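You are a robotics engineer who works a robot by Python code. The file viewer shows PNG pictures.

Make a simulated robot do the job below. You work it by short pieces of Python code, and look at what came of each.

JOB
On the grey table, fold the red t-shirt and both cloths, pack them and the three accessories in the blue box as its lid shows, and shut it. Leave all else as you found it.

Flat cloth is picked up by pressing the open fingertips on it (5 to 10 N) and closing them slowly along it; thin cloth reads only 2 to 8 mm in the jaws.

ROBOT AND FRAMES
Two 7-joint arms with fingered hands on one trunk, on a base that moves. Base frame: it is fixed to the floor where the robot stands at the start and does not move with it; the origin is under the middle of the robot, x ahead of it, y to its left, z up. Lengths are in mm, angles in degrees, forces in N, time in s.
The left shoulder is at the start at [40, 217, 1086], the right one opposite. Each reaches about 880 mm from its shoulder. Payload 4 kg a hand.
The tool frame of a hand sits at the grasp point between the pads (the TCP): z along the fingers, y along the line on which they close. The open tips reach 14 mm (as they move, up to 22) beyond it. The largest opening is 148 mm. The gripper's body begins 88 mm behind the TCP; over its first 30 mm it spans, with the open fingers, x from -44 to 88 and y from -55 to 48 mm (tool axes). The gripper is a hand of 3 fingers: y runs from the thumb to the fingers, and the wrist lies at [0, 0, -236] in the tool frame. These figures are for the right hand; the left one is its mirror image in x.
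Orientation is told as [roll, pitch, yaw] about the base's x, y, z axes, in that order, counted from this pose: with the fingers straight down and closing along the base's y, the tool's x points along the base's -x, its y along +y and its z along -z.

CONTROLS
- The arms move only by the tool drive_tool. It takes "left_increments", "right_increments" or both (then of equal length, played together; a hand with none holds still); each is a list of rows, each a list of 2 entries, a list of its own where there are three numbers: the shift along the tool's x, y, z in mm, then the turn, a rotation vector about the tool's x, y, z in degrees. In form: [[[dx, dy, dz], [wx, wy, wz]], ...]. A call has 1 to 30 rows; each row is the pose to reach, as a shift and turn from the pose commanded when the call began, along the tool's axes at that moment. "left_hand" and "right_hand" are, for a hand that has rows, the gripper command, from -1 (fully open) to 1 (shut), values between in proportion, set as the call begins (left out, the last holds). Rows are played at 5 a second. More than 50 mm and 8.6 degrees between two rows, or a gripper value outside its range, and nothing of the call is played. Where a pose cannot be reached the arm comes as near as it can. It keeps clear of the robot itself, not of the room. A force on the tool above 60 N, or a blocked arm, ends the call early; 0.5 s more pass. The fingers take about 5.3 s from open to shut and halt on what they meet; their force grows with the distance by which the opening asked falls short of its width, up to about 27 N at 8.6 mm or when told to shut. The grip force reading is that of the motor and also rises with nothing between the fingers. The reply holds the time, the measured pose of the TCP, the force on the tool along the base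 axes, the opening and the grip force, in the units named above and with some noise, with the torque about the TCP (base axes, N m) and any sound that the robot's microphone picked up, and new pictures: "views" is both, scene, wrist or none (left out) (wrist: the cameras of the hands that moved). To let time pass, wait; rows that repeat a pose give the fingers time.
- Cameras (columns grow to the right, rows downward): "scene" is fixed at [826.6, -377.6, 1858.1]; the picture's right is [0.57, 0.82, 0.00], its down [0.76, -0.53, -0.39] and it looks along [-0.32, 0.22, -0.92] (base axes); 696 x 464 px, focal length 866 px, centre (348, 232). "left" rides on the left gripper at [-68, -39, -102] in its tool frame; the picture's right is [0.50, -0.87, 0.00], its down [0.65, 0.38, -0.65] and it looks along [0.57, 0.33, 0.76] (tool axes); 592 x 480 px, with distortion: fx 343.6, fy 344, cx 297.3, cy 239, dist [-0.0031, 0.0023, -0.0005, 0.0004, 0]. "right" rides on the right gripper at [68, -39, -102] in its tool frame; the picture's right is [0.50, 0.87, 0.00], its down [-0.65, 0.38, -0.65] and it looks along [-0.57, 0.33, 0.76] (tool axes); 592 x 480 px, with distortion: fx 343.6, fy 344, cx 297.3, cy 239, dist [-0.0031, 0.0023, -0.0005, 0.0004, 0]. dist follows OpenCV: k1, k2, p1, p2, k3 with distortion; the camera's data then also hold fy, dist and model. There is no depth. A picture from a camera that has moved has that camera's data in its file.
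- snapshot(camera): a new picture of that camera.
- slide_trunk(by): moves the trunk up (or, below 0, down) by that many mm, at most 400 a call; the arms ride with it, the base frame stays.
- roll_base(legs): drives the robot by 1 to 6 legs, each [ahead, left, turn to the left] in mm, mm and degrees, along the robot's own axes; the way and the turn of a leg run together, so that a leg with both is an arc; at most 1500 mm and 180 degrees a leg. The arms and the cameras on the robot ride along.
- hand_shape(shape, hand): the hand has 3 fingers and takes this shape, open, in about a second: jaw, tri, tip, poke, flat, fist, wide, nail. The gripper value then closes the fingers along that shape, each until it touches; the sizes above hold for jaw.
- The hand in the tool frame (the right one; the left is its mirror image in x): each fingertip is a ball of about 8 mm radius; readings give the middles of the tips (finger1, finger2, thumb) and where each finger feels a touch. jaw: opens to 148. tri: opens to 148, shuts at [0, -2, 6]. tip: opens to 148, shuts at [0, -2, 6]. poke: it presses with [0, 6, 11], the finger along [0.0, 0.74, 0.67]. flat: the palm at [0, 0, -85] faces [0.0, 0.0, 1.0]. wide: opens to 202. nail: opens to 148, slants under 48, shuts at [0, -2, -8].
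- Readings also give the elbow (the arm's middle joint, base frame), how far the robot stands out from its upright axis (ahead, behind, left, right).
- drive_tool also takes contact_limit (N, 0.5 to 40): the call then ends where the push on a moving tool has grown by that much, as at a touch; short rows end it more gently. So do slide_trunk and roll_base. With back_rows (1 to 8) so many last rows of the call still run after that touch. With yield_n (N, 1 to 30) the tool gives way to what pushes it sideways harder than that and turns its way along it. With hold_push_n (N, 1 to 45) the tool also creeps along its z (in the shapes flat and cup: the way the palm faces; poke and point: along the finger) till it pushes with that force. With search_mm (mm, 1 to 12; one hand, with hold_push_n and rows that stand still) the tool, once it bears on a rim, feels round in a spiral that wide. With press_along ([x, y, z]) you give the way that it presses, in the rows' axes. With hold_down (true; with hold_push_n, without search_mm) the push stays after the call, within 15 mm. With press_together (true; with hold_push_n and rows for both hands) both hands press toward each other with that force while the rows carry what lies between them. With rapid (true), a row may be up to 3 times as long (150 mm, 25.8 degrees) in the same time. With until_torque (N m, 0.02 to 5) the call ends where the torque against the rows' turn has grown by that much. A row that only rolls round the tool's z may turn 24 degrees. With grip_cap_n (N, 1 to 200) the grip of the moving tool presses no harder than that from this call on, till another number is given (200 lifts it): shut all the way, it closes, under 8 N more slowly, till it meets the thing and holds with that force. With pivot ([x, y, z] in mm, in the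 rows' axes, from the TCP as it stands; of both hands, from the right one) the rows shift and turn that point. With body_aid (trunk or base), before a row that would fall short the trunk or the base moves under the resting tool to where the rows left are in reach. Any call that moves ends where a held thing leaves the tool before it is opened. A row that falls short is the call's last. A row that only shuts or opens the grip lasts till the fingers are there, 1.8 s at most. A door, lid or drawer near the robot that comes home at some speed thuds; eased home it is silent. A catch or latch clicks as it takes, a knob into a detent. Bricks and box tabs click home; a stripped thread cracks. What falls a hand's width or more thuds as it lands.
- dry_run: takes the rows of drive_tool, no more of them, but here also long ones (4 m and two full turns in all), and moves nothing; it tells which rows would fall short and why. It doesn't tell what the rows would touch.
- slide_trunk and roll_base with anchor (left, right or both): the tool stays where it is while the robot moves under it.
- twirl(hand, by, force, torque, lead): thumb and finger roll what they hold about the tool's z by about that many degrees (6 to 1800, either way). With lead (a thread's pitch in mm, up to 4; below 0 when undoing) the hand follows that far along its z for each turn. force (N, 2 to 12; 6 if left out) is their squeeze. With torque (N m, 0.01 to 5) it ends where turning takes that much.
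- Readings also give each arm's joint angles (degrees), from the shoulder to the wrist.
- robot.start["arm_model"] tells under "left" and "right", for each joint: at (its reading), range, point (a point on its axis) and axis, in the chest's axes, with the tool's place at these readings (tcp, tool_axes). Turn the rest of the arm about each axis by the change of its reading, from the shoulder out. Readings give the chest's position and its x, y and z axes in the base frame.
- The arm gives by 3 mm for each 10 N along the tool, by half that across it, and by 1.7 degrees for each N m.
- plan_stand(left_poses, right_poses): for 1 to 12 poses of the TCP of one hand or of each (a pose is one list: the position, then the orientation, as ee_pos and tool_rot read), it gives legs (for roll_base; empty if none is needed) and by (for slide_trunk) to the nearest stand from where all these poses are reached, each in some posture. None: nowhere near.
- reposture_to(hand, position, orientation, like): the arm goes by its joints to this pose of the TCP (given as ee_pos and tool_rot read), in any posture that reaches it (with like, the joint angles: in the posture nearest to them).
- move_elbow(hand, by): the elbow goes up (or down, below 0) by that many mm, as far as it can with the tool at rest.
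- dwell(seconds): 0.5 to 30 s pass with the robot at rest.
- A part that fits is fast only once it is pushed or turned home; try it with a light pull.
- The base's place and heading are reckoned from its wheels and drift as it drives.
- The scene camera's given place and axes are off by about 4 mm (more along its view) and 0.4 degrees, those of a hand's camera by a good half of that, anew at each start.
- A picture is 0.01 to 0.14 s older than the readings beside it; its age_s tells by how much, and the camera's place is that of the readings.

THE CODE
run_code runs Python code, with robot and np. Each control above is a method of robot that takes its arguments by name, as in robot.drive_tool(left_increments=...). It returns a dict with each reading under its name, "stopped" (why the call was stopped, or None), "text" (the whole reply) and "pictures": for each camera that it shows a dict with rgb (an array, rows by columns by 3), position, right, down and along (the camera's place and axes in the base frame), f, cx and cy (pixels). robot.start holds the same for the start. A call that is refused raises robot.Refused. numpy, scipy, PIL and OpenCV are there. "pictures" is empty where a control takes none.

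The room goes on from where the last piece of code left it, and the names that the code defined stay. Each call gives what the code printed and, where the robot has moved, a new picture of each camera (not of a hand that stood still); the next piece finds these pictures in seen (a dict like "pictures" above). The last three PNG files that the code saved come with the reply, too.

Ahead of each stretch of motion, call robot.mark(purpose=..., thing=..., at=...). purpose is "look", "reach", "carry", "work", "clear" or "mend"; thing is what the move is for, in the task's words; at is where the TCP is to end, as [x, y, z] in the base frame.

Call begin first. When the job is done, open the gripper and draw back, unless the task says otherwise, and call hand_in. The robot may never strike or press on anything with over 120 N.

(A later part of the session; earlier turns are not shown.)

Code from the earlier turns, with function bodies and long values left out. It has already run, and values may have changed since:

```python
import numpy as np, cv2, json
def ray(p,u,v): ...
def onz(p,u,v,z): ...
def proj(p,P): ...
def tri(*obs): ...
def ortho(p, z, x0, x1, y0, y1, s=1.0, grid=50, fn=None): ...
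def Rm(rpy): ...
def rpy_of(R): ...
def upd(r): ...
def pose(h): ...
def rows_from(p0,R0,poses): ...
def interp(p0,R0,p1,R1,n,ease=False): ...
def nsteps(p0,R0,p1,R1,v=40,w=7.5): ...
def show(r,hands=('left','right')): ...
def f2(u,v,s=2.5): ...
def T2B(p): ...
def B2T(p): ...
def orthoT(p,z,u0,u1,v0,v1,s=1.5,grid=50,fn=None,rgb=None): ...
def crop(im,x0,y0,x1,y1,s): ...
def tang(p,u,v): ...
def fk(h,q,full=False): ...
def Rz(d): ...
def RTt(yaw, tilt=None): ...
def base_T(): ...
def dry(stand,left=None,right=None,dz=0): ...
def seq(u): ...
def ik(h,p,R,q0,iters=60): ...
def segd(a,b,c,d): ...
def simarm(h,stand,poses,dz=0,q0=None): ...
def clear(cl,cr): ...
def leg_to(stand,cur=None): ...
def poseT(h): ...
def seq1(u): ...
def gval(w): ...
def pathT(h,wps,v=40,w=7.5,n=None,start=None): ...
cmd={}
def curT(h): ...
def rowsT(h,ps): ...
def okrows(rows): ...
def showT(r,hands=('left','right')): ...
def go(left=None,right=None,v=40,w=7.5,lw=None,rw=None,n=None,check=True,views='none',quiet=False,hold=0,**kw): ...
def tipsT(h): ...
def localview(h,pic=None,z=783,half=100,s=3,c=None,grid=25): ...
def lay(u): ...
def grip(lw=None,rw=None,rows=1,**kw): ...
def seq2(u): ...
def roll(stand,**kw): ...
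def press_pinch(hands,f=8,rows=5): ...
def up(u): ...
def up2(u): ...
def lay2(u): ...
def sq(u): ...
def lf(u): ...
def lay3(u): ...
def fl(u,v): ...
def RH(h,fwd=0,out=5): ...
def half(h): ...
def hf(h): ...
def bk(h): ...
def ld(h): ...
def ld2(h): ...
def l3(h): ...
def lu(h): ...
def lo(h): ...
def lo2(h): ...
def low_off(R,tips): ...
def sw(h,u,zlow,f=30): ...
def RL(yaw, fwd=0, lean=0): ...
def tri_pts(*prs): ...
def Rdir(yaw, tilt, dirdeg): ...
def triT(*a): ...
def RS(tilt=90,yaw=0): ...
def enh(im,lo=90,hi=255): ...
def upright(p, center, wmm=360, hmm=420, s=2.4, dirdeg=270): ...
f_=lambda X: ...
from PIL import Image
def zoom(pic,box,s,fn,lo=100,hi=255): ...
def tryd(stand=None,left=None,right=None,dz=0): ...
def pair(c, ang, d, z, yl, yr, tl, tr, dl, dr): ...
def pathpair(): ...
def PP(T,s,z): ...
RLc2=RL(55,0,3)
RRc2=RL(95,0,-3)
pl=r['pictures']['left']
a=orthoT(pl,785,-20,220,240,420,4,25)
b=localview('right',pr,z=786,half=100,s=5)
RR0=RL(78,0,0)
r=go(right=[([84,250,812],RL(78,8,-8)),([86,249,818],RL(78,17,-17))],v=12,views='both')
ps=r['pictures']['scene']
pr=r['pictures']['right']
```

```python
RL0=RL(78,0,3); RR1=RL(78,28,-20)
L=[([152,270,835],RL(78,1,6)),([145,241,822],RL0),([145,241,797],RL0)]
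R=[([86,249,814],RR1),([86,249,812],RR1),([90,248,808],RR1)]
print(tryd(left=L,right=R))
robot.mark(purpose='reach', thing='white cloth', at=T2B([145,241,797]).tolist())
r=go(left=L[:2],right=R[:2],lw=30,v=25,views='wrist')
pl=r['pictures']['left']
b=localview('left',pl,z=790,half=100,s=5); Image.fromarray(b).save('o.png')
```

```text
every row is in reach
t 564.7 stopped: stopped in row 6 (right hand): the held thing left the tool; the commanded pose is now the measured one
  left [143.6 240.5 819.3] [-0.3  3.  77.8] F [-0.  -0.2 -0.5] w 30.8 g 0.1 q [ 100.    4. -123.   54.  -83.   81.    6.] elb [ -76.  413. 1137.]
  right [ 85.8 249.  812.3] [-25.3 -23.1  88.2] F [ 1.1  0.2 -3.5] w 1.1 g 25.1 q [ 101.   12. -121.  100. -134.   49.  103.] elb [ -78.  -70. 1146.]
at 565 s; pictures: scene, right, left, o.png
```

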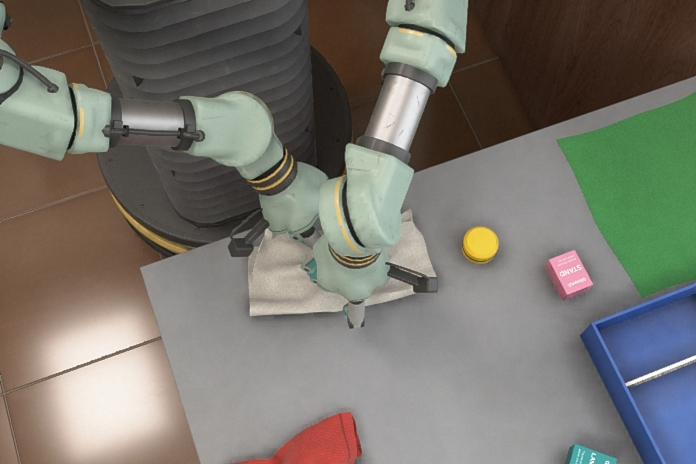

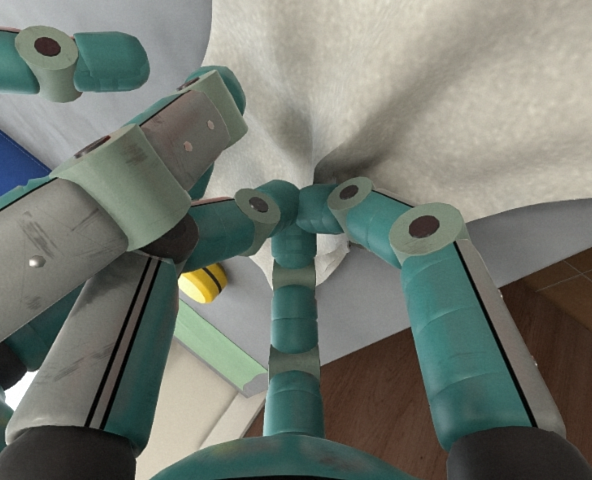

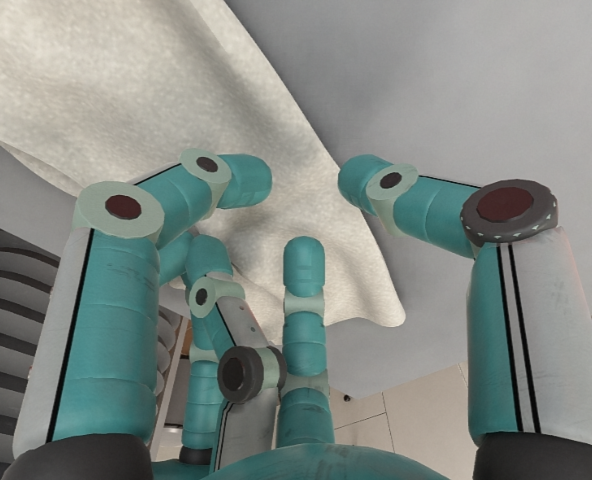

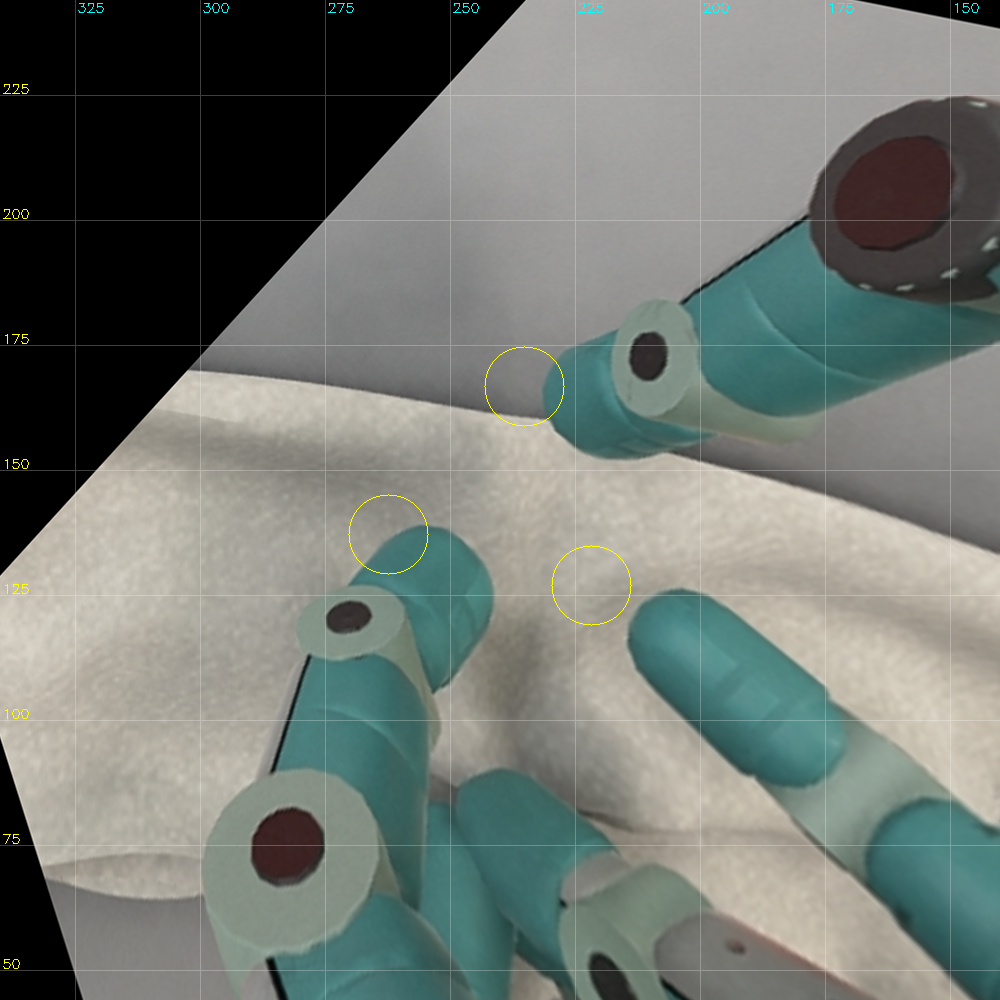

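```python
pr=r['pictures']['right']
zoom(pr,(180,100,420,320),5.5,'r.png',None)
zoom(pl,(100,150,340,370),5.5,'l.png',None)
print(r['right_fingertips'], [k for k in r.keys()])
print(tipsT('right'))
```

```text
[[3.5, 5.1, 4.0], [-4.9, 2.6, 5.0], [0.2, -4.8, 3.5]] ['stopped', 'text', 't', 'left_ee_pos', 'left_tool_rot', 'left_wrist_force', 'left_torque', 'left_width', 'left_grip_force', 'left_shape', 'left_fingertips', 'left_joint angles', 'left_elbow', 'right_ee_pos', 'right_tool_rot', 'right_wrist_force', 'right_torque', 'right_width', 'right_grip_force', 'right_shape', 'right_fingertips', 'right_joint angles', 'right_elbow', "left joints allow a turn about the tool's z of", "right joints allow a turn about the tool's z of", 'trunk travel left (down, up)', 'robot x, y, heading', 'stands out', 'chest position', 'chest axes', 'stopped in row 6 (right hand)', 'pictures']
[array([ 82.8, 248.2, 805.6]), array([ 85.8, 255.8, 809. ]), array([ 91.6, 249.1, 811.2])]
at 565 s; pictures: r.png, l.png
```

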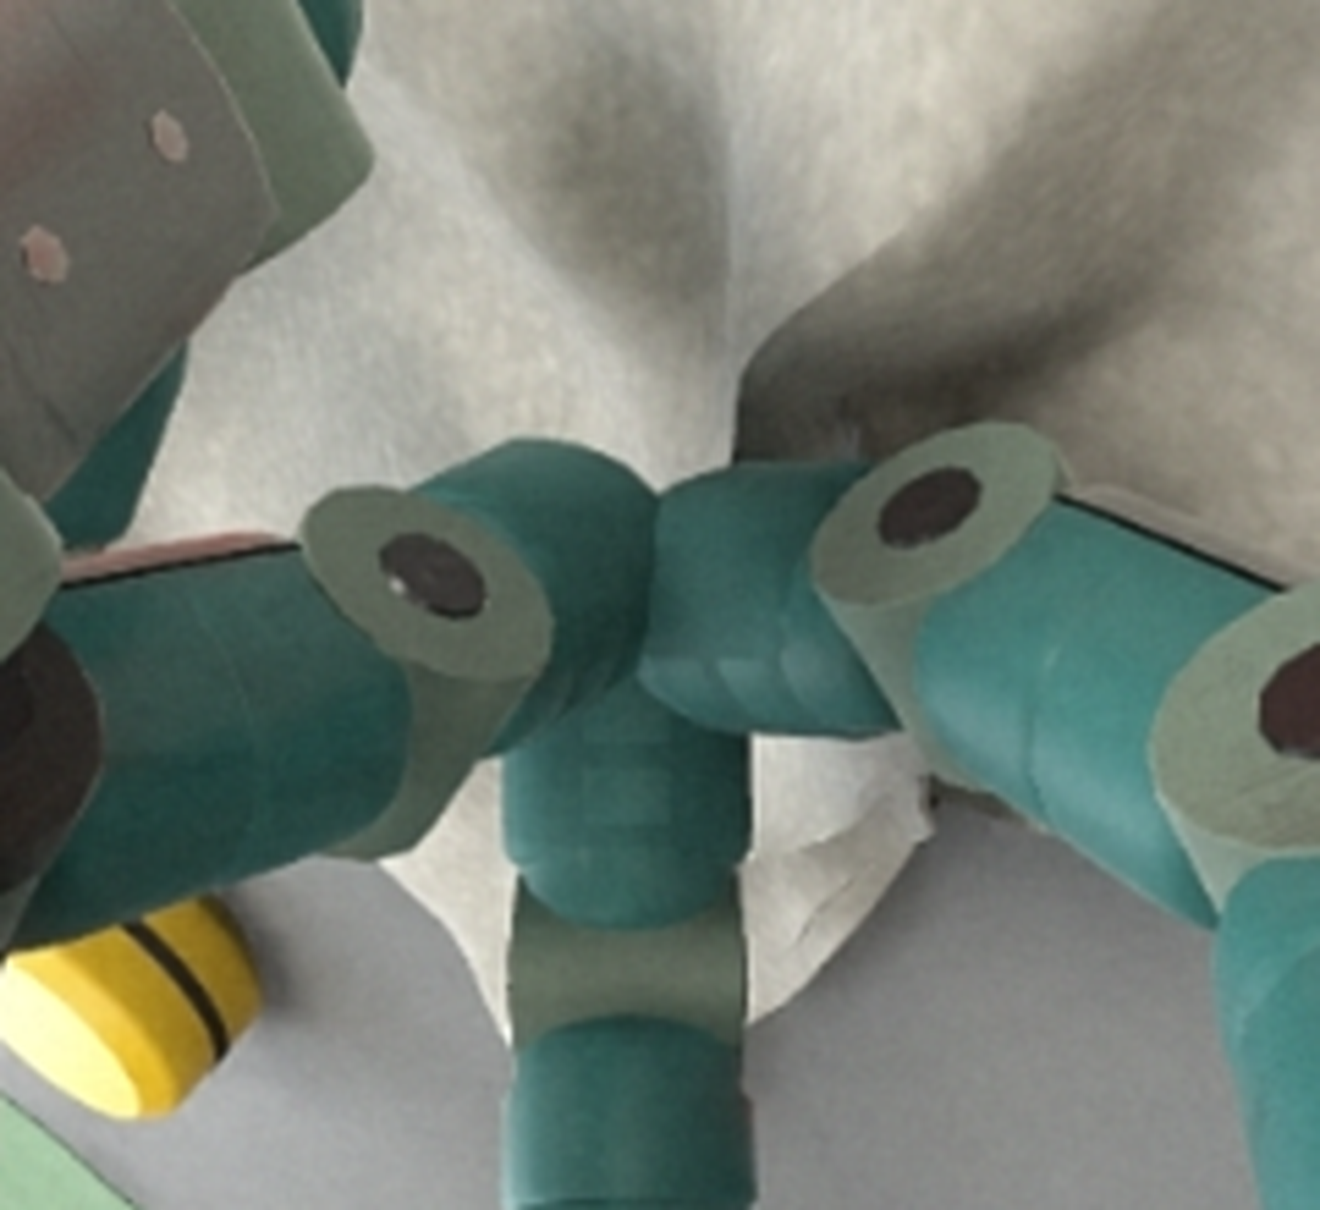

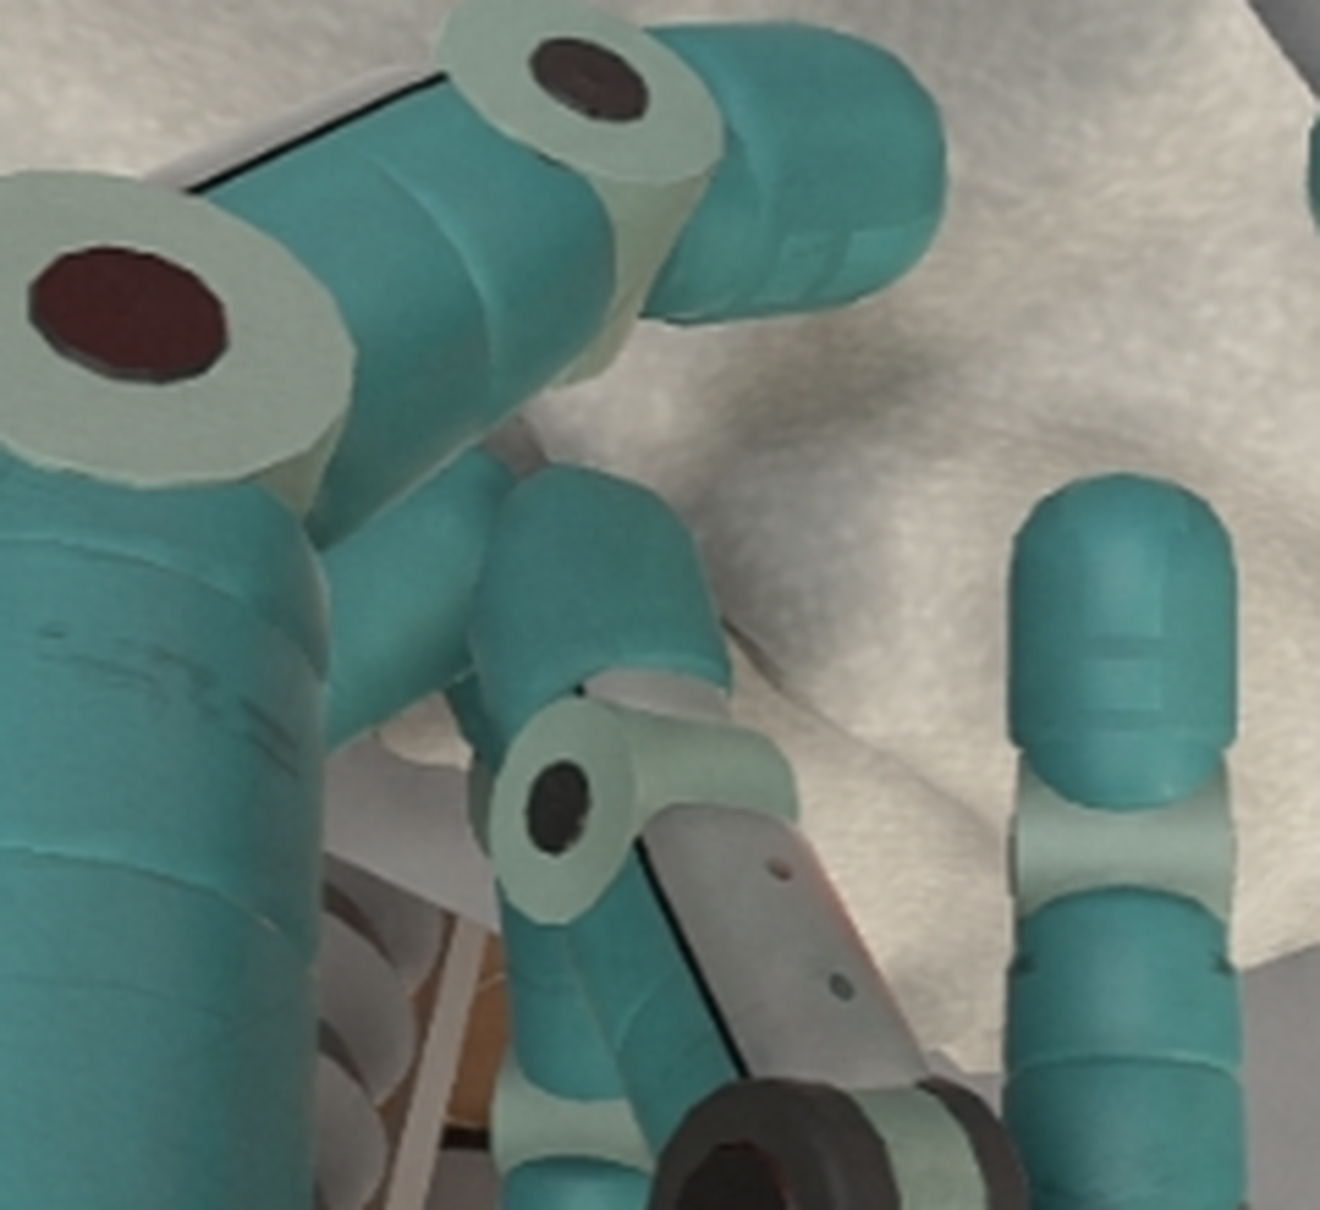

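```python
robot.mark(purpose='mend', thing='white cloth', at=T2B([112,345,830]).tolist())
RRe=RL(108,2,0)
L=[([155,262,850],RL(76,2,8)),([150,400,900],RL(66,3,12)),([130,520,920],RL(60,3,10))]
R=[([82,249,828],RL(80,25,-18)),([92,280,845],RL(92,12,-10)),([108,340,835],RRe)]
r=go(left=L,right=R,rw=48,v=35,views='both')
ps=r['pictures']['scene']; pr=r['pictures']['right']
im=orthoT(ps,785,-20,220,90,420,3.5,25,fn='s.png')
b=localview('right',pr,z=786,half=110,s=4.5); Image.fromarray(b).save('o.png')
```

```text
t 567.4 stopped: stopped in row 7 (left hand): the force on the tool passed its limit at 63 N (the readings are from after the stop) (hand on the other arm); the commanded pose is now the measured one
  left [156.  328.6 884.4] [-4.9  6.8 72.3] F [-2.3  7.1  1. ] w 31.3 g 0.1 q [ 106.   18. -120.   63.  -83.   82.   -5.] elb [ -95.  504. 1175.]
  right [ 77.2 290.6 848.6] [-17.3  -6.8  98.8] F [ 3.2 -6.5 -4.2] w 49.4 g 0.1 q [  91.    4.  -94.   84. -130.   88.   49.] elb [ -71.  -14. 1095.]
at 567 s; hardest force stop 63 N; pictures: scene, right, left, s.png, o.png
```

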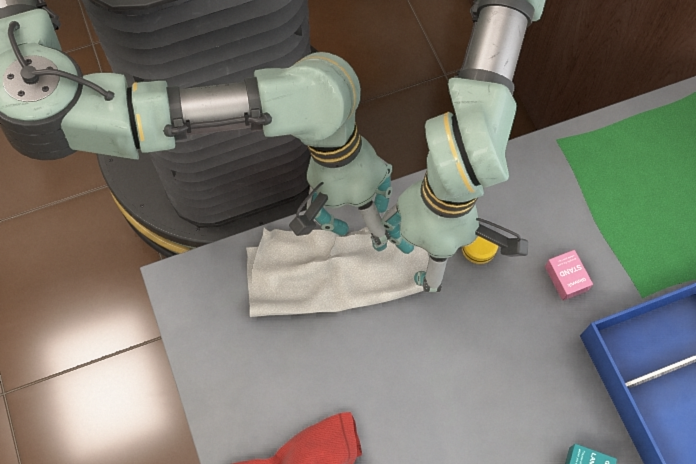

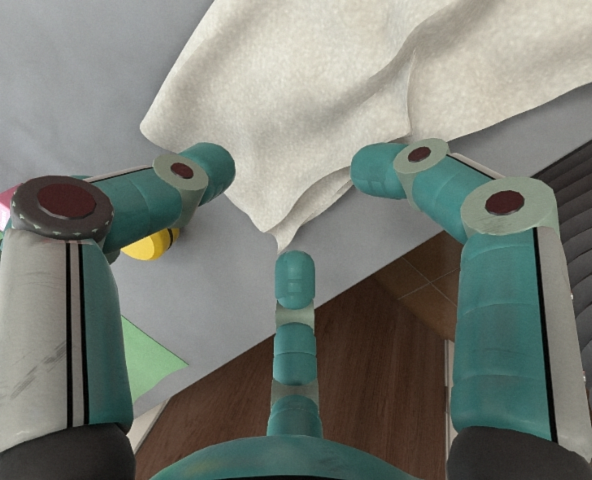

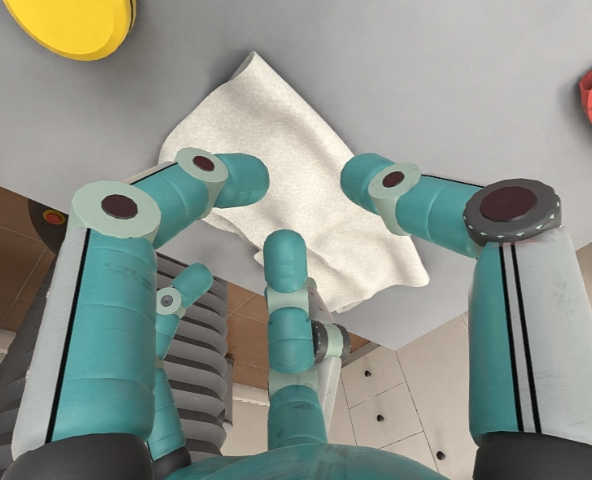

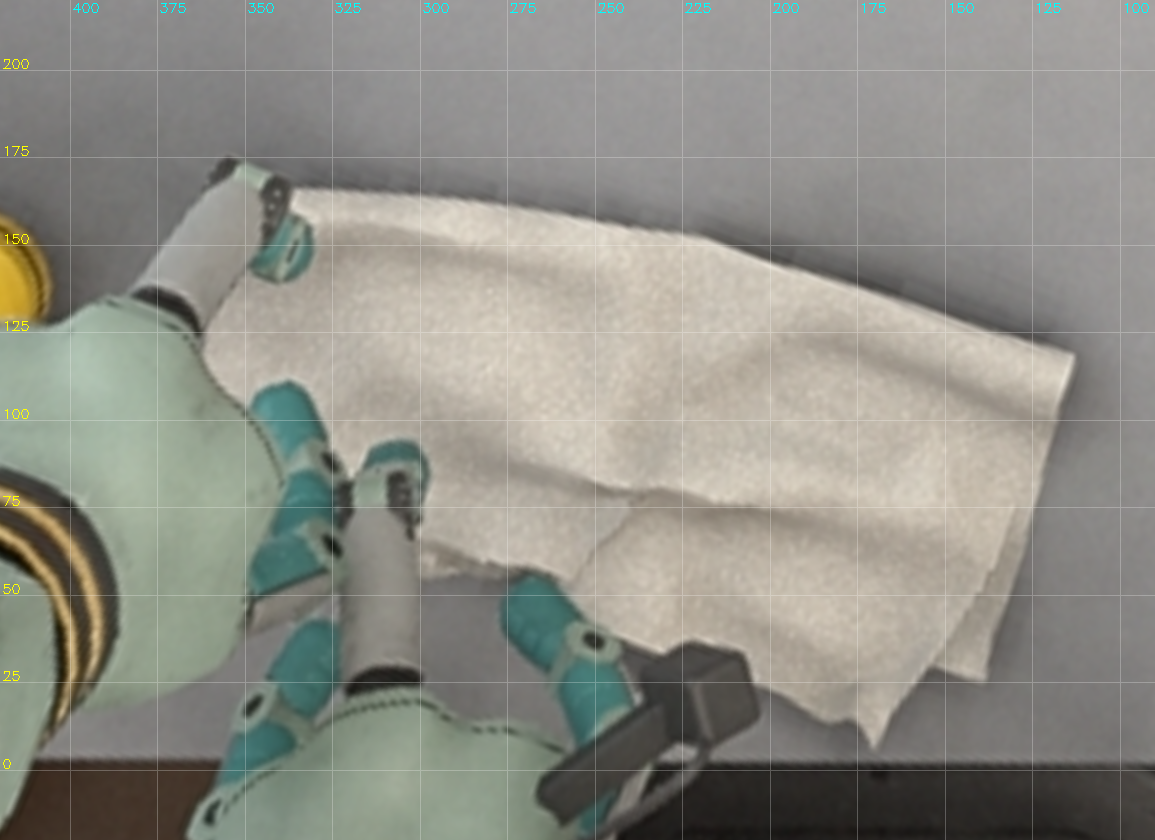

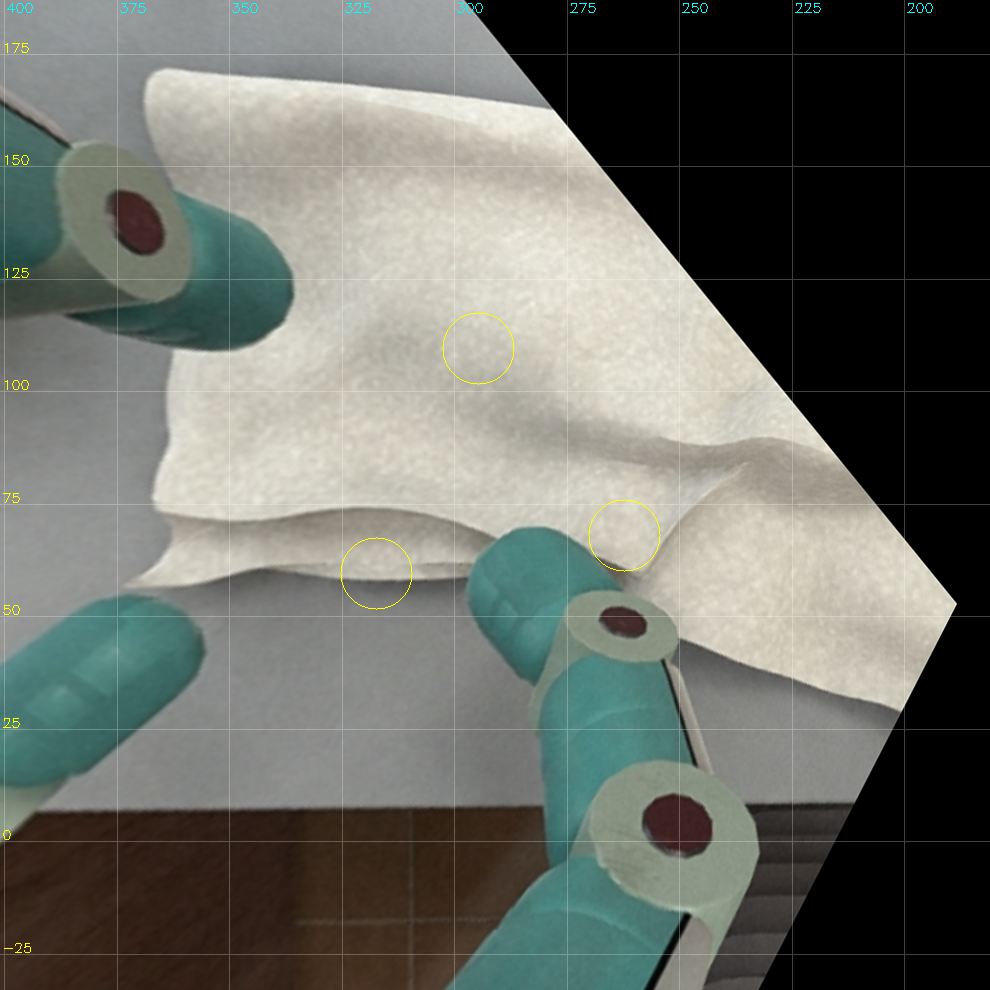

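```python
cmd.pop('left',None); cmd.pop('right',None)
robot.mark(purpose='mend', thing='left hand', at=T2B([150,520,920]).tolist())
r=go(left=[([170,356,890],RL(72,3,8)),([170,430,905],RL(66,3,10)),([140,525,920],RL(60,3,10))],v=22)
print(r['left_fingertips'])
```

```text
t 570.3 stopped: None
  left [140.1 522.9 917.8] [-8.1  7.  59.4] F [ 0.  -0.5 -0.9] w 32.1 g 0.1 q [ 111.   38. -122.   62.  -85.   90.  -40.] elb [-152.  620. 1183.]
[[-20.6, 11.4, 6.0], [21.1, 11.8, 6.4], [0.0, -23.4, 6.6]]
at 570 s; pictures: scene, right, left
```

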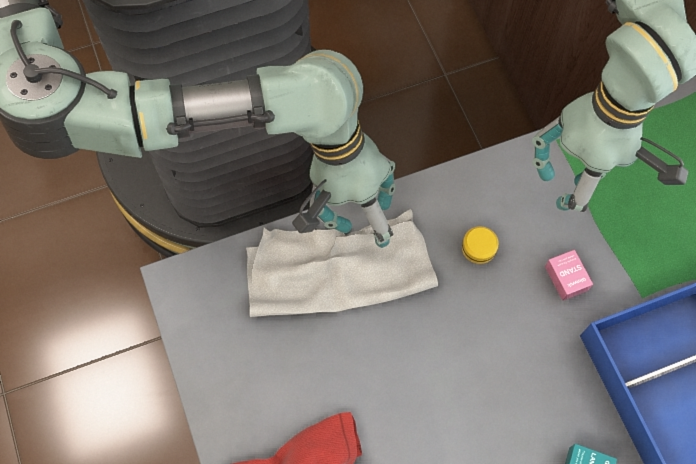

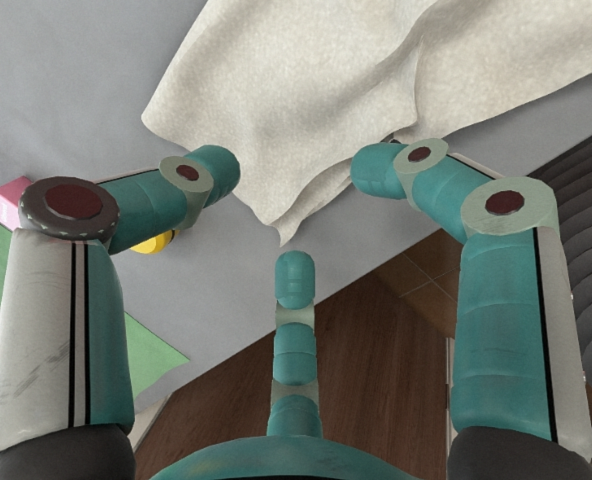

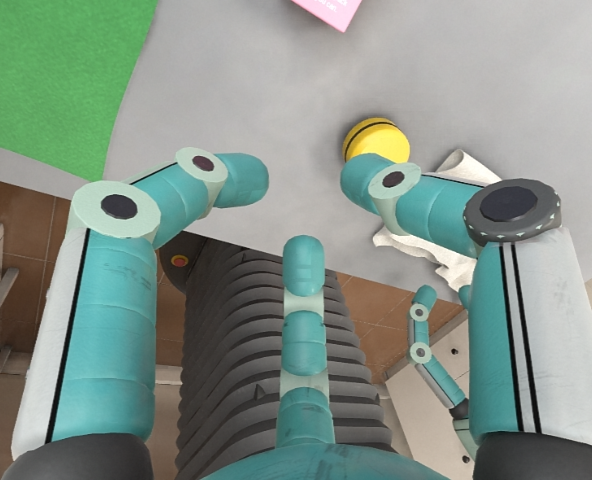

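```python
pl=robot.snapshot(camera='left')['pictures']['left']; ps=robot.snapshot(camera='scene')['pictures']['scene']; pr=robot.snapshot(camera='right')['pictures']['right']
zoom(pl,(350,130,520,310),7,'l.png',110)
im=orthoT(ps,786,-20,220,90,420,3.5,25,fn='s.png')
zoom(pr,(120,0,460,260),4,'r.png',110)
```

```text
at 570 s; pictures: l.png, s.png, r.png
```

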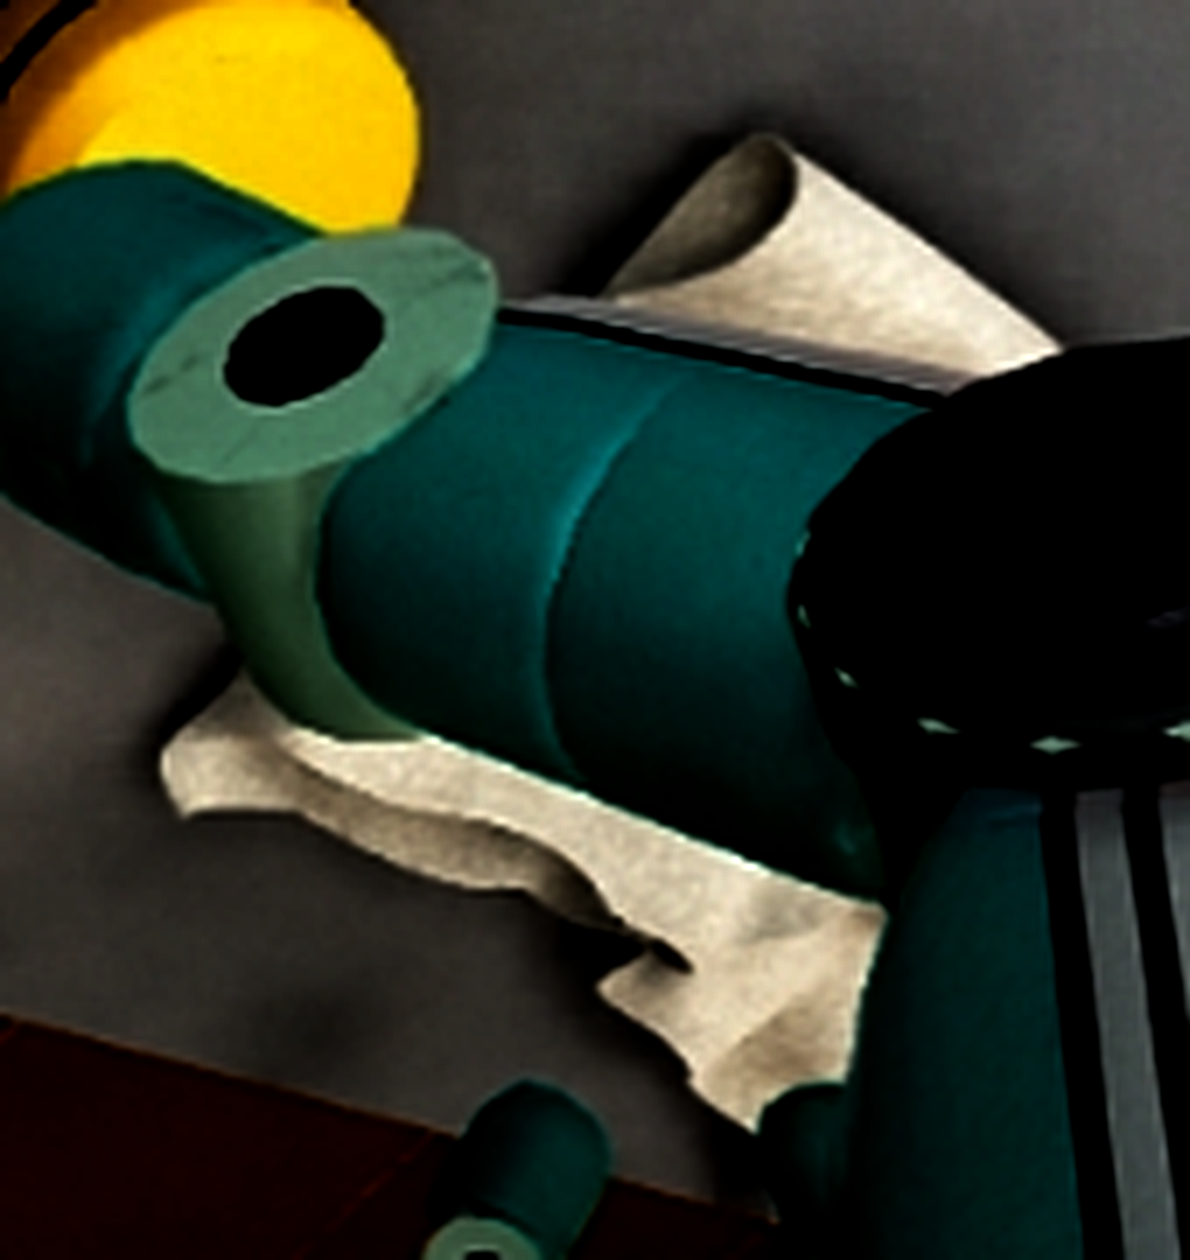

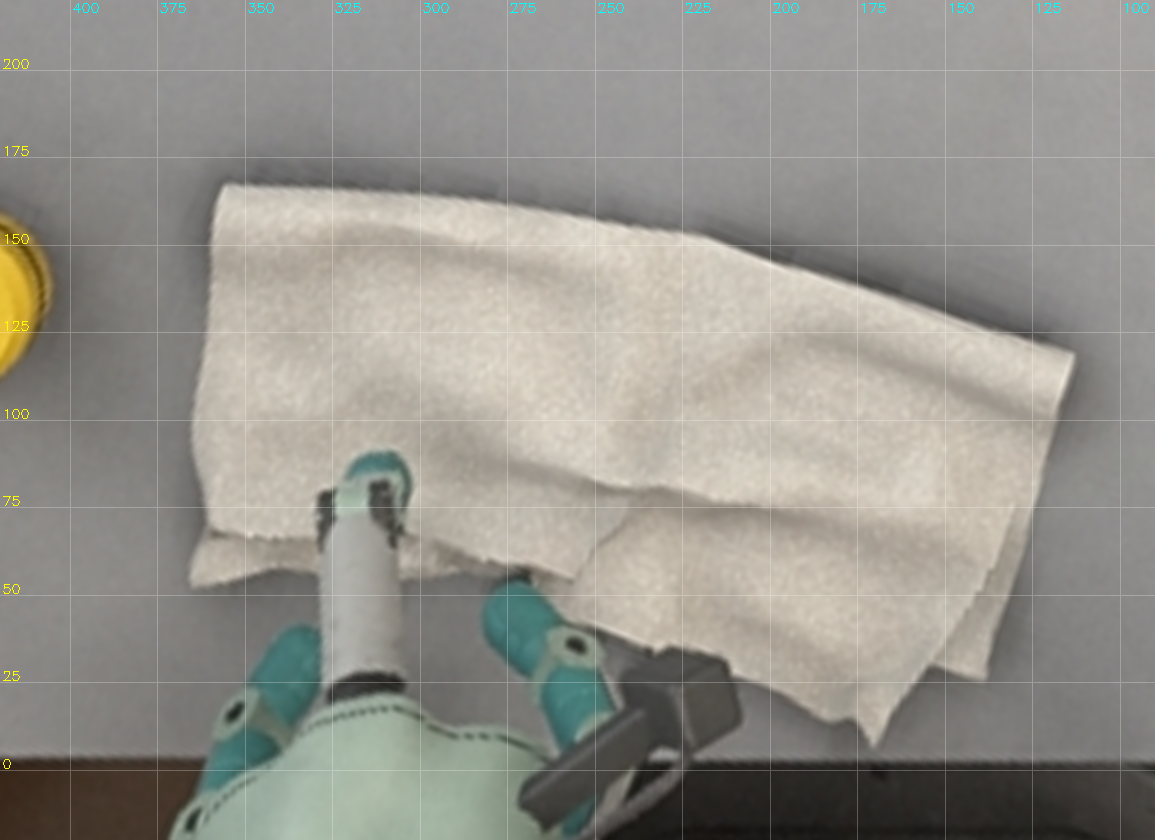

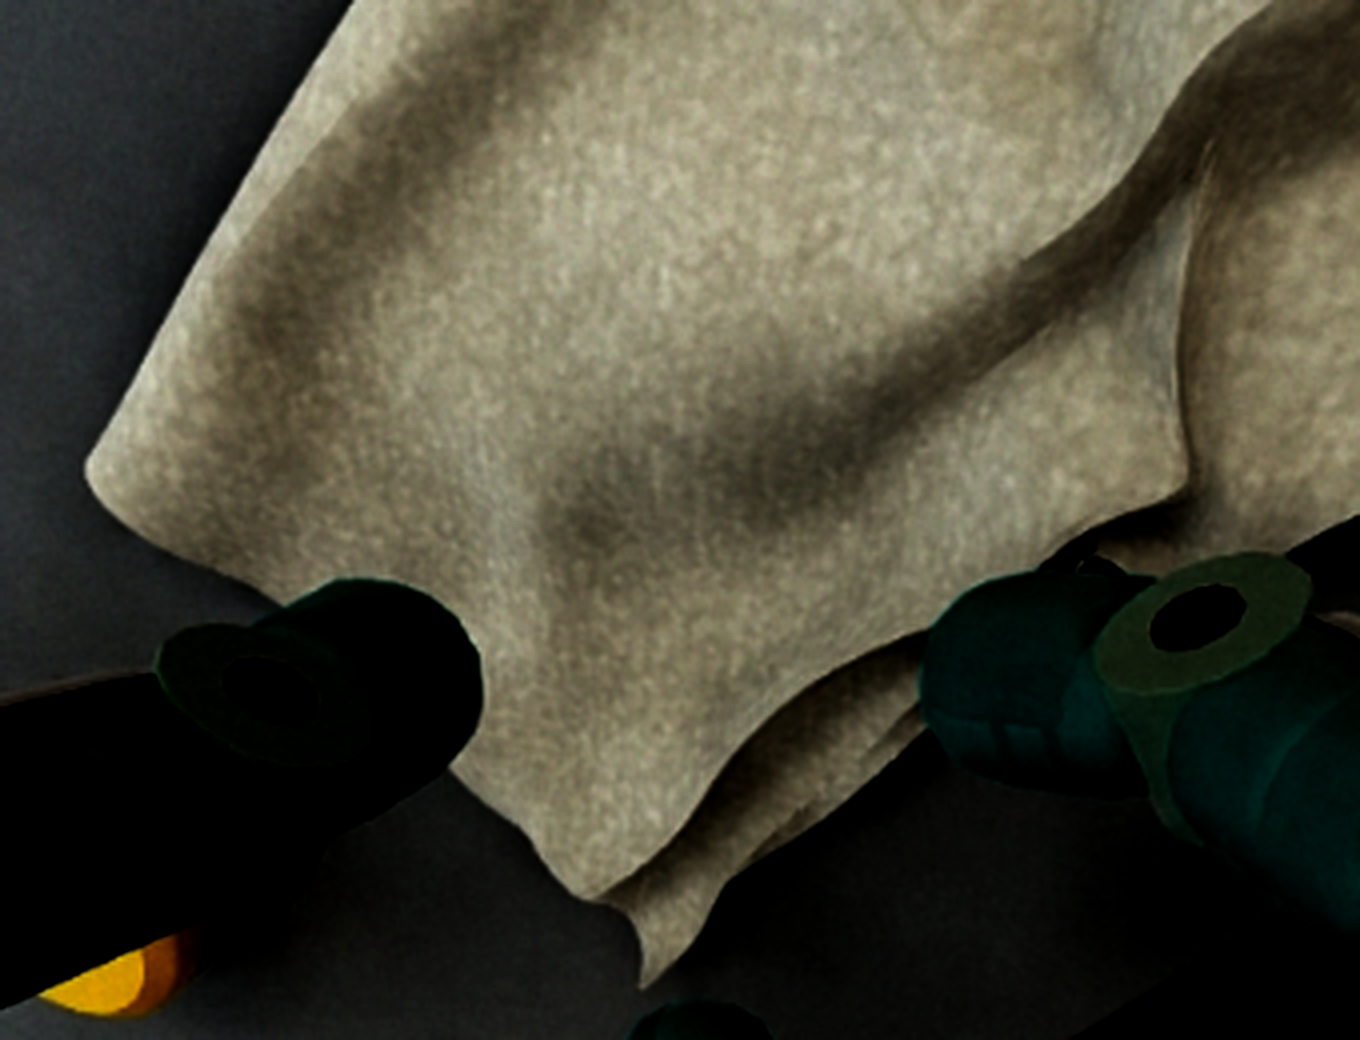

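```python
RRe=RL(117,0,0)
robot.mark(purpose='reach', thing='white cloth', at=T2B([115,360,797]).tolist())
r=go(right=[([105,345,838],RL(112,4,-2)),([115,360,822],RRe)],rw=42,v=25,views='wrist')
pr=r['pictures']['right']
b=localview('right',pr,z=785,half=90,s=5); Image.fromarray(b).save('o.png')
```

```text
Traceback (most recent call last):
  File "code208", line 4, in <module>
    r=go(right=[([105,345,838],RL(112,4,-2)),([115,360,822],RRe)],rw=42,v=25,views='wrist')
  File "code16", line 45, in go
    if 'fall short' in t: raise RuntimeError('DRY: '+t)
                          ^^^^^^^^^^^^^^^^^^^^^^^^^^^^^
RuntimeError: DRY: right hand would fall short: row 5 (row 5: joint 2 at its end (1 is at the shoulder); short by 19.0 mm and 5.0 degrees; no clear posture reaches the last pose from here; it does with the base 100.0 mm ahead and 0.0 to the left; it does with the tool turned by [7.0, -29.0, 0.0] degrees about the base axes; with body_aid the robot looks for a place from which the rows are in reach)
right fingertips at the last pose, as now bent (base frame): [[526.0, -82.0, 816.0], [514.0, -27.0, 816.0], [567.0, -43.0, 816.0]]
at 570 s; pictures: scene
```

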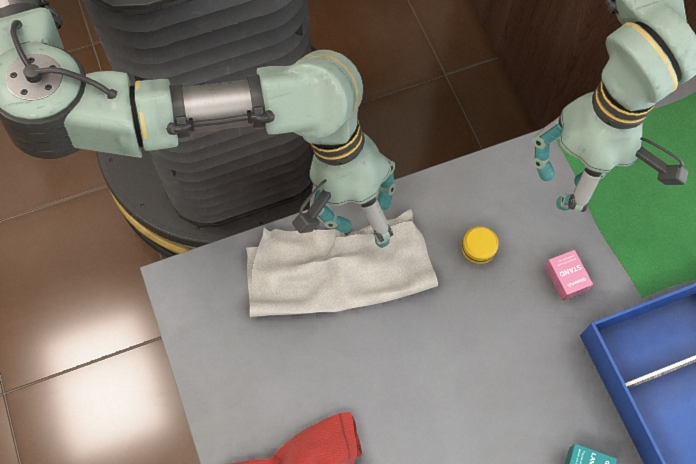

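```python
c_=np.array([96,248.]); d_=np.array([np.cos(np.radians(261)),np.sin(np.radians(261))])
def SP(s,z): return list(c_+d_*s)+[z]
Wpath=[([115,360,830],RRe),([115,360,797],RRe),(SP(-88,848),Rdir(117,5,261)),(SP(-45,882),Rdir(116,15,261)),(SP(0,890),Rdir(115,25,261)),(SP(50,876),Rdir(114,40,261)),(SP(88,845),Rdir(113,50,261)),(SP(104,820),Rdir(112,55,261))]
for st in ((-335,360,25),(-380,340,20),(-400,320,15),(-430,290,0),(-400,300,0),(-380,360,10)):
    print(st, str(tryd(st,right=Wpath))[:330])
```

```text
(-335, 360, 25) every row is in reach
(-380, 340, 20) every row is in reach
(-400, 320, 15) every row is in reach
(-430, 290, 0) every row is in reach
(-400, 300, 0) every row is in reach
(-380, 360, 10) every row is in reach
at 570 s; pictures: scene
```

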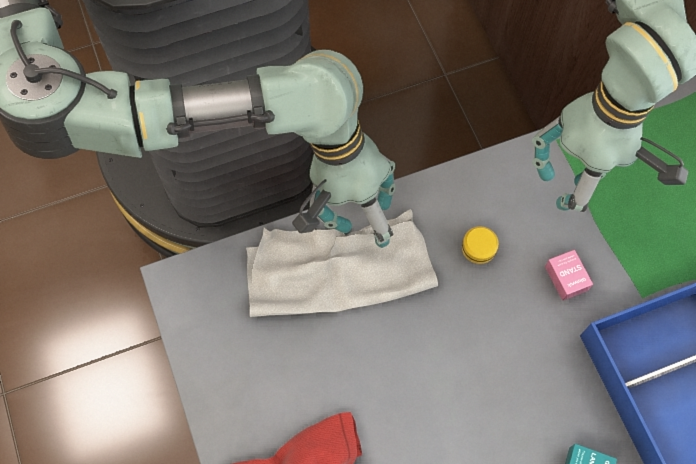

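```python
ps0=robot.start['pictures']['scene']
im=orthoT(ps,782,-60,340,480,960,2.6,25,fn='s.png')
GL=RL(120,0,0)  # finger yaw+150 = 270 (inside), camera at 90
for yl in (0,120,-120):
    print('left yaw',yl,'camera dir',yl-30)
GLp=RL(0,0,-3); GRp=RL(60,0,0)
L=[([146,700,880],RL(30,0,0)),([146,841,830],GLp),([146,841,797],GLp),([120,800,950],GLp),([-40,735,940],GLp),([-40,735,850],GLp),([140,735,815],GLp)]
R=[([146,500,880],RL(70,0,0)),([146,605,830],GRp),([146,605,797],GRp),([120,580,950],GRp),([-40,515,940],GRp),([-40,515,850],GRp),([140,515,815],GRp)]
for st in ((-335,360,25),(-335,380,25),(-345,400,22)):
    print(st,str(tryd(st,left=L,right=R))[:400])
    o=simarm('left',st,L)
    try:
        for q,err,pts in o: print('   ',np.round(q),np.round(err,1),np.round(pts[1]),np.round(pts[2]))
    except Exception as e: print(type(o),len(o),o)
```

```text
left yaw 0 camera dir -30
left yaw 120 camera dir 90
left yaw -120 camera dir -150
(-335, 360, 25) every row is in reach
    [ 108.   16. -120.   75.  -90.   85.  -59.] 0.0 [-108.  791. 1190.] [ 146.  700. 1116.]
    [ 101.   21. -125.   59.  -91.   84. -109.] 0.0 [-122.  822. 1145.] [ 146.  829. 1065.]
    [  98.   21. -125.   58.  -91.   81. -108.] 0.0 [-118.  822. 1124.] [ 146.  829. 1032.]
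    [ 116.   23. -125.   72.  -90.   93. -105.] 0.0 [-154.  821. 1231.] [ 120.  788. 1185.]
    [ 127.   40. -124.  119.  -96.   87.  -73.] 0.2 [-259.  877. 1256.] [ -40.  723. 1175.]
    [ 116.   40. -127.  121. -106.   77.  -63.] 0.0 [-231.  887. 1206.] [ -40.  723. 1085.]
    [ 103.   17. -123.   75.  -94.   79.  -87.] 0.0 [-107.  803. 1154.] [ 140.  723. 1050.]
(-335, 380, 25) every row is in reach
    [ 108.   14. -120.   77.  -90.   85.  -56.] 0.0 [-103.  803. 1192.] [ 146.  700. 1116.]
    [ 102.   21. -125.   62.  -91.   83. -105.] 0.0 [-120.  840. 1149.] [ 146.  829. 1065.]
    [  99.   21. -125.   61.  -92.   80. -103.] 0.0 [-116.  839. 1128.] [ 146.  829. 1032.]
    [ 117.   23. -124.   74.  -90.   93. -101.] 0.0 [-151.  836. 1234.] [ 120.  788. 1185.]
    [ 127.   38. -123.  120.  -96.   86.  -69.] 0.2 [-248.  890. 1259.] [ -40.  723. 1175.]
    [ 116.   37. -127.  122. -106.   77.  -59.] 0.0 [-218.  899. 1209.] [ -40.  723. 1085.]
    [ 103.   16. -123.   77.  -94.   79.  -84.] 0.0 [-102.  815. 1156.] [ 140.  723. 1050.]
(-345, 400, 22) every row is in reach
    [ 109.   16. -120.   78.  -90.   84.  -53.] 0.1 [ -96.  817. 1194.] [ 146.  700. 1116.]
    [ 103.   23. -125.   66.  -92.   82. -100.] 0.0 [-117.  859. 1154.] [ 146.  829. 1065.]
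    [ 100.   23. -125.   65.  -93.   79.  -99.] 0.0 [-113.  859. 1133.] [ 146.  829. 1032.]
    [ 118.   24. -125.   77.  -90.   92.  -97.] 0.0 [-147.  854. 1237.] [ 120.  788. 1185.]
    [ 127.   39. -123.  122.  -96.   86.  -65.] 0.3 [-234.  906. 1261.] [ -40.  723. 1175.]
    [ 116.   37. -127.  124. -106.   77.  -55.] 0.0 [-203.  913. 1210.] [ -40.  723. 1085.]
    [ 103.   17. -124.   79.  -95.   78.  -80.] 0.0 [ -94.  829. 1159.] [ 140.  723. 1050.]
at 570 s; pictures: scene, s.png
```

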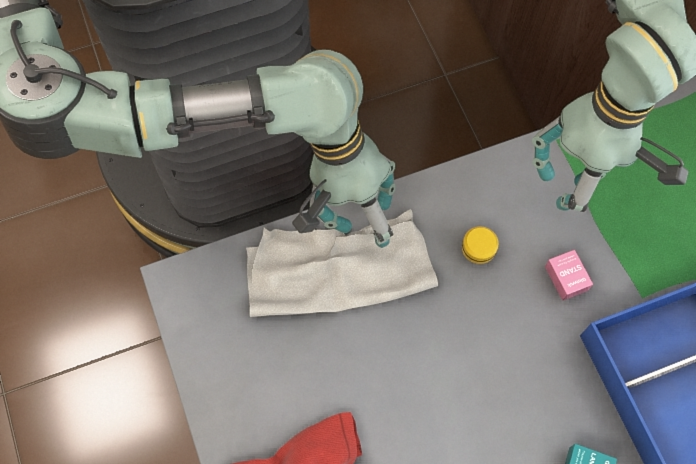

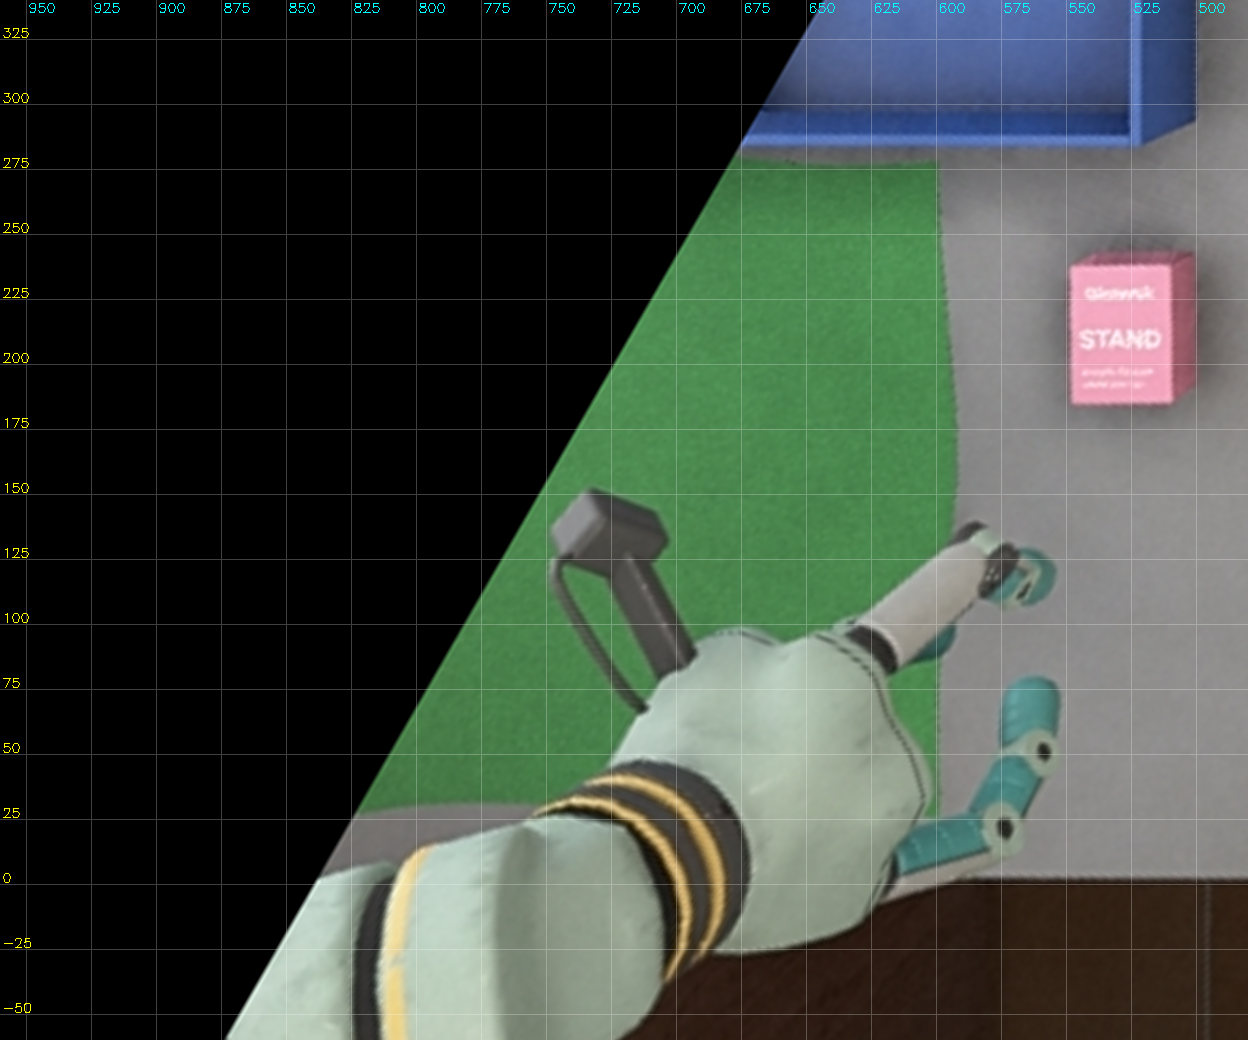

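```python
L=[([146,700,880],RL(30,0,0)),([148,843,830],GLp),([148,843,797],GLp),([120,800,950],GLp),([-35,715,940],RL(0,10,-8)),([-35,715,850],RL(0,10,-8)),([140,720,815],GLp)]
R=[([146,500,880],RL(70,0,0)),([146,603,830],GRp),([146,603,797],GRp),([120,580,950],GRp),([-35,495,940],RL(60,5,-5)),([-35,495,850],RL(60,5,-5)),([140,500,815],GRp)]
for st in ((-340,325,22),(-330,300,22),(-330,310,28),(-350,330,30)):
    print(st,str(tryd(st,left=L,right=R))[:400], '|', str(tryd(st,right=Wpath))[:200])
    o=simarm('left',st,L)
    print('   ',[tuple(np.round(pts[1][:2]).astype(int).tolist()) for q,err,pts in o])
```

```text
(-340, 325, 22) every row is in reach | every row is in reach
    [(-114, 774), (-120, 796), (-116, 795), (-156, 800), (-278, 857), (-246, 865), (-109, 780)]
(-330, 300, 22) every row is in reach | every row is in reach
    [(-116, 763), (-118, 779), (-114, 778), (-157, 785), (-292, 843), (-263, 852), (-112, 769)]
(-330, 310, 28) every row is in reach | every row is in reach
    [(-121, 750), (-117, 760), (-113, 758), (-157, 772), (-293, 836), (-264, 846), (-117, 756)]
(-350, 330, 30) every row is in reach | every row is in reach
    [(-125, 739), (-113, 739), (-110, 733), (-158, 766), (-289, 838), (-260, 848), (-122, 747)]
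at 570 s; pictures: scene
```

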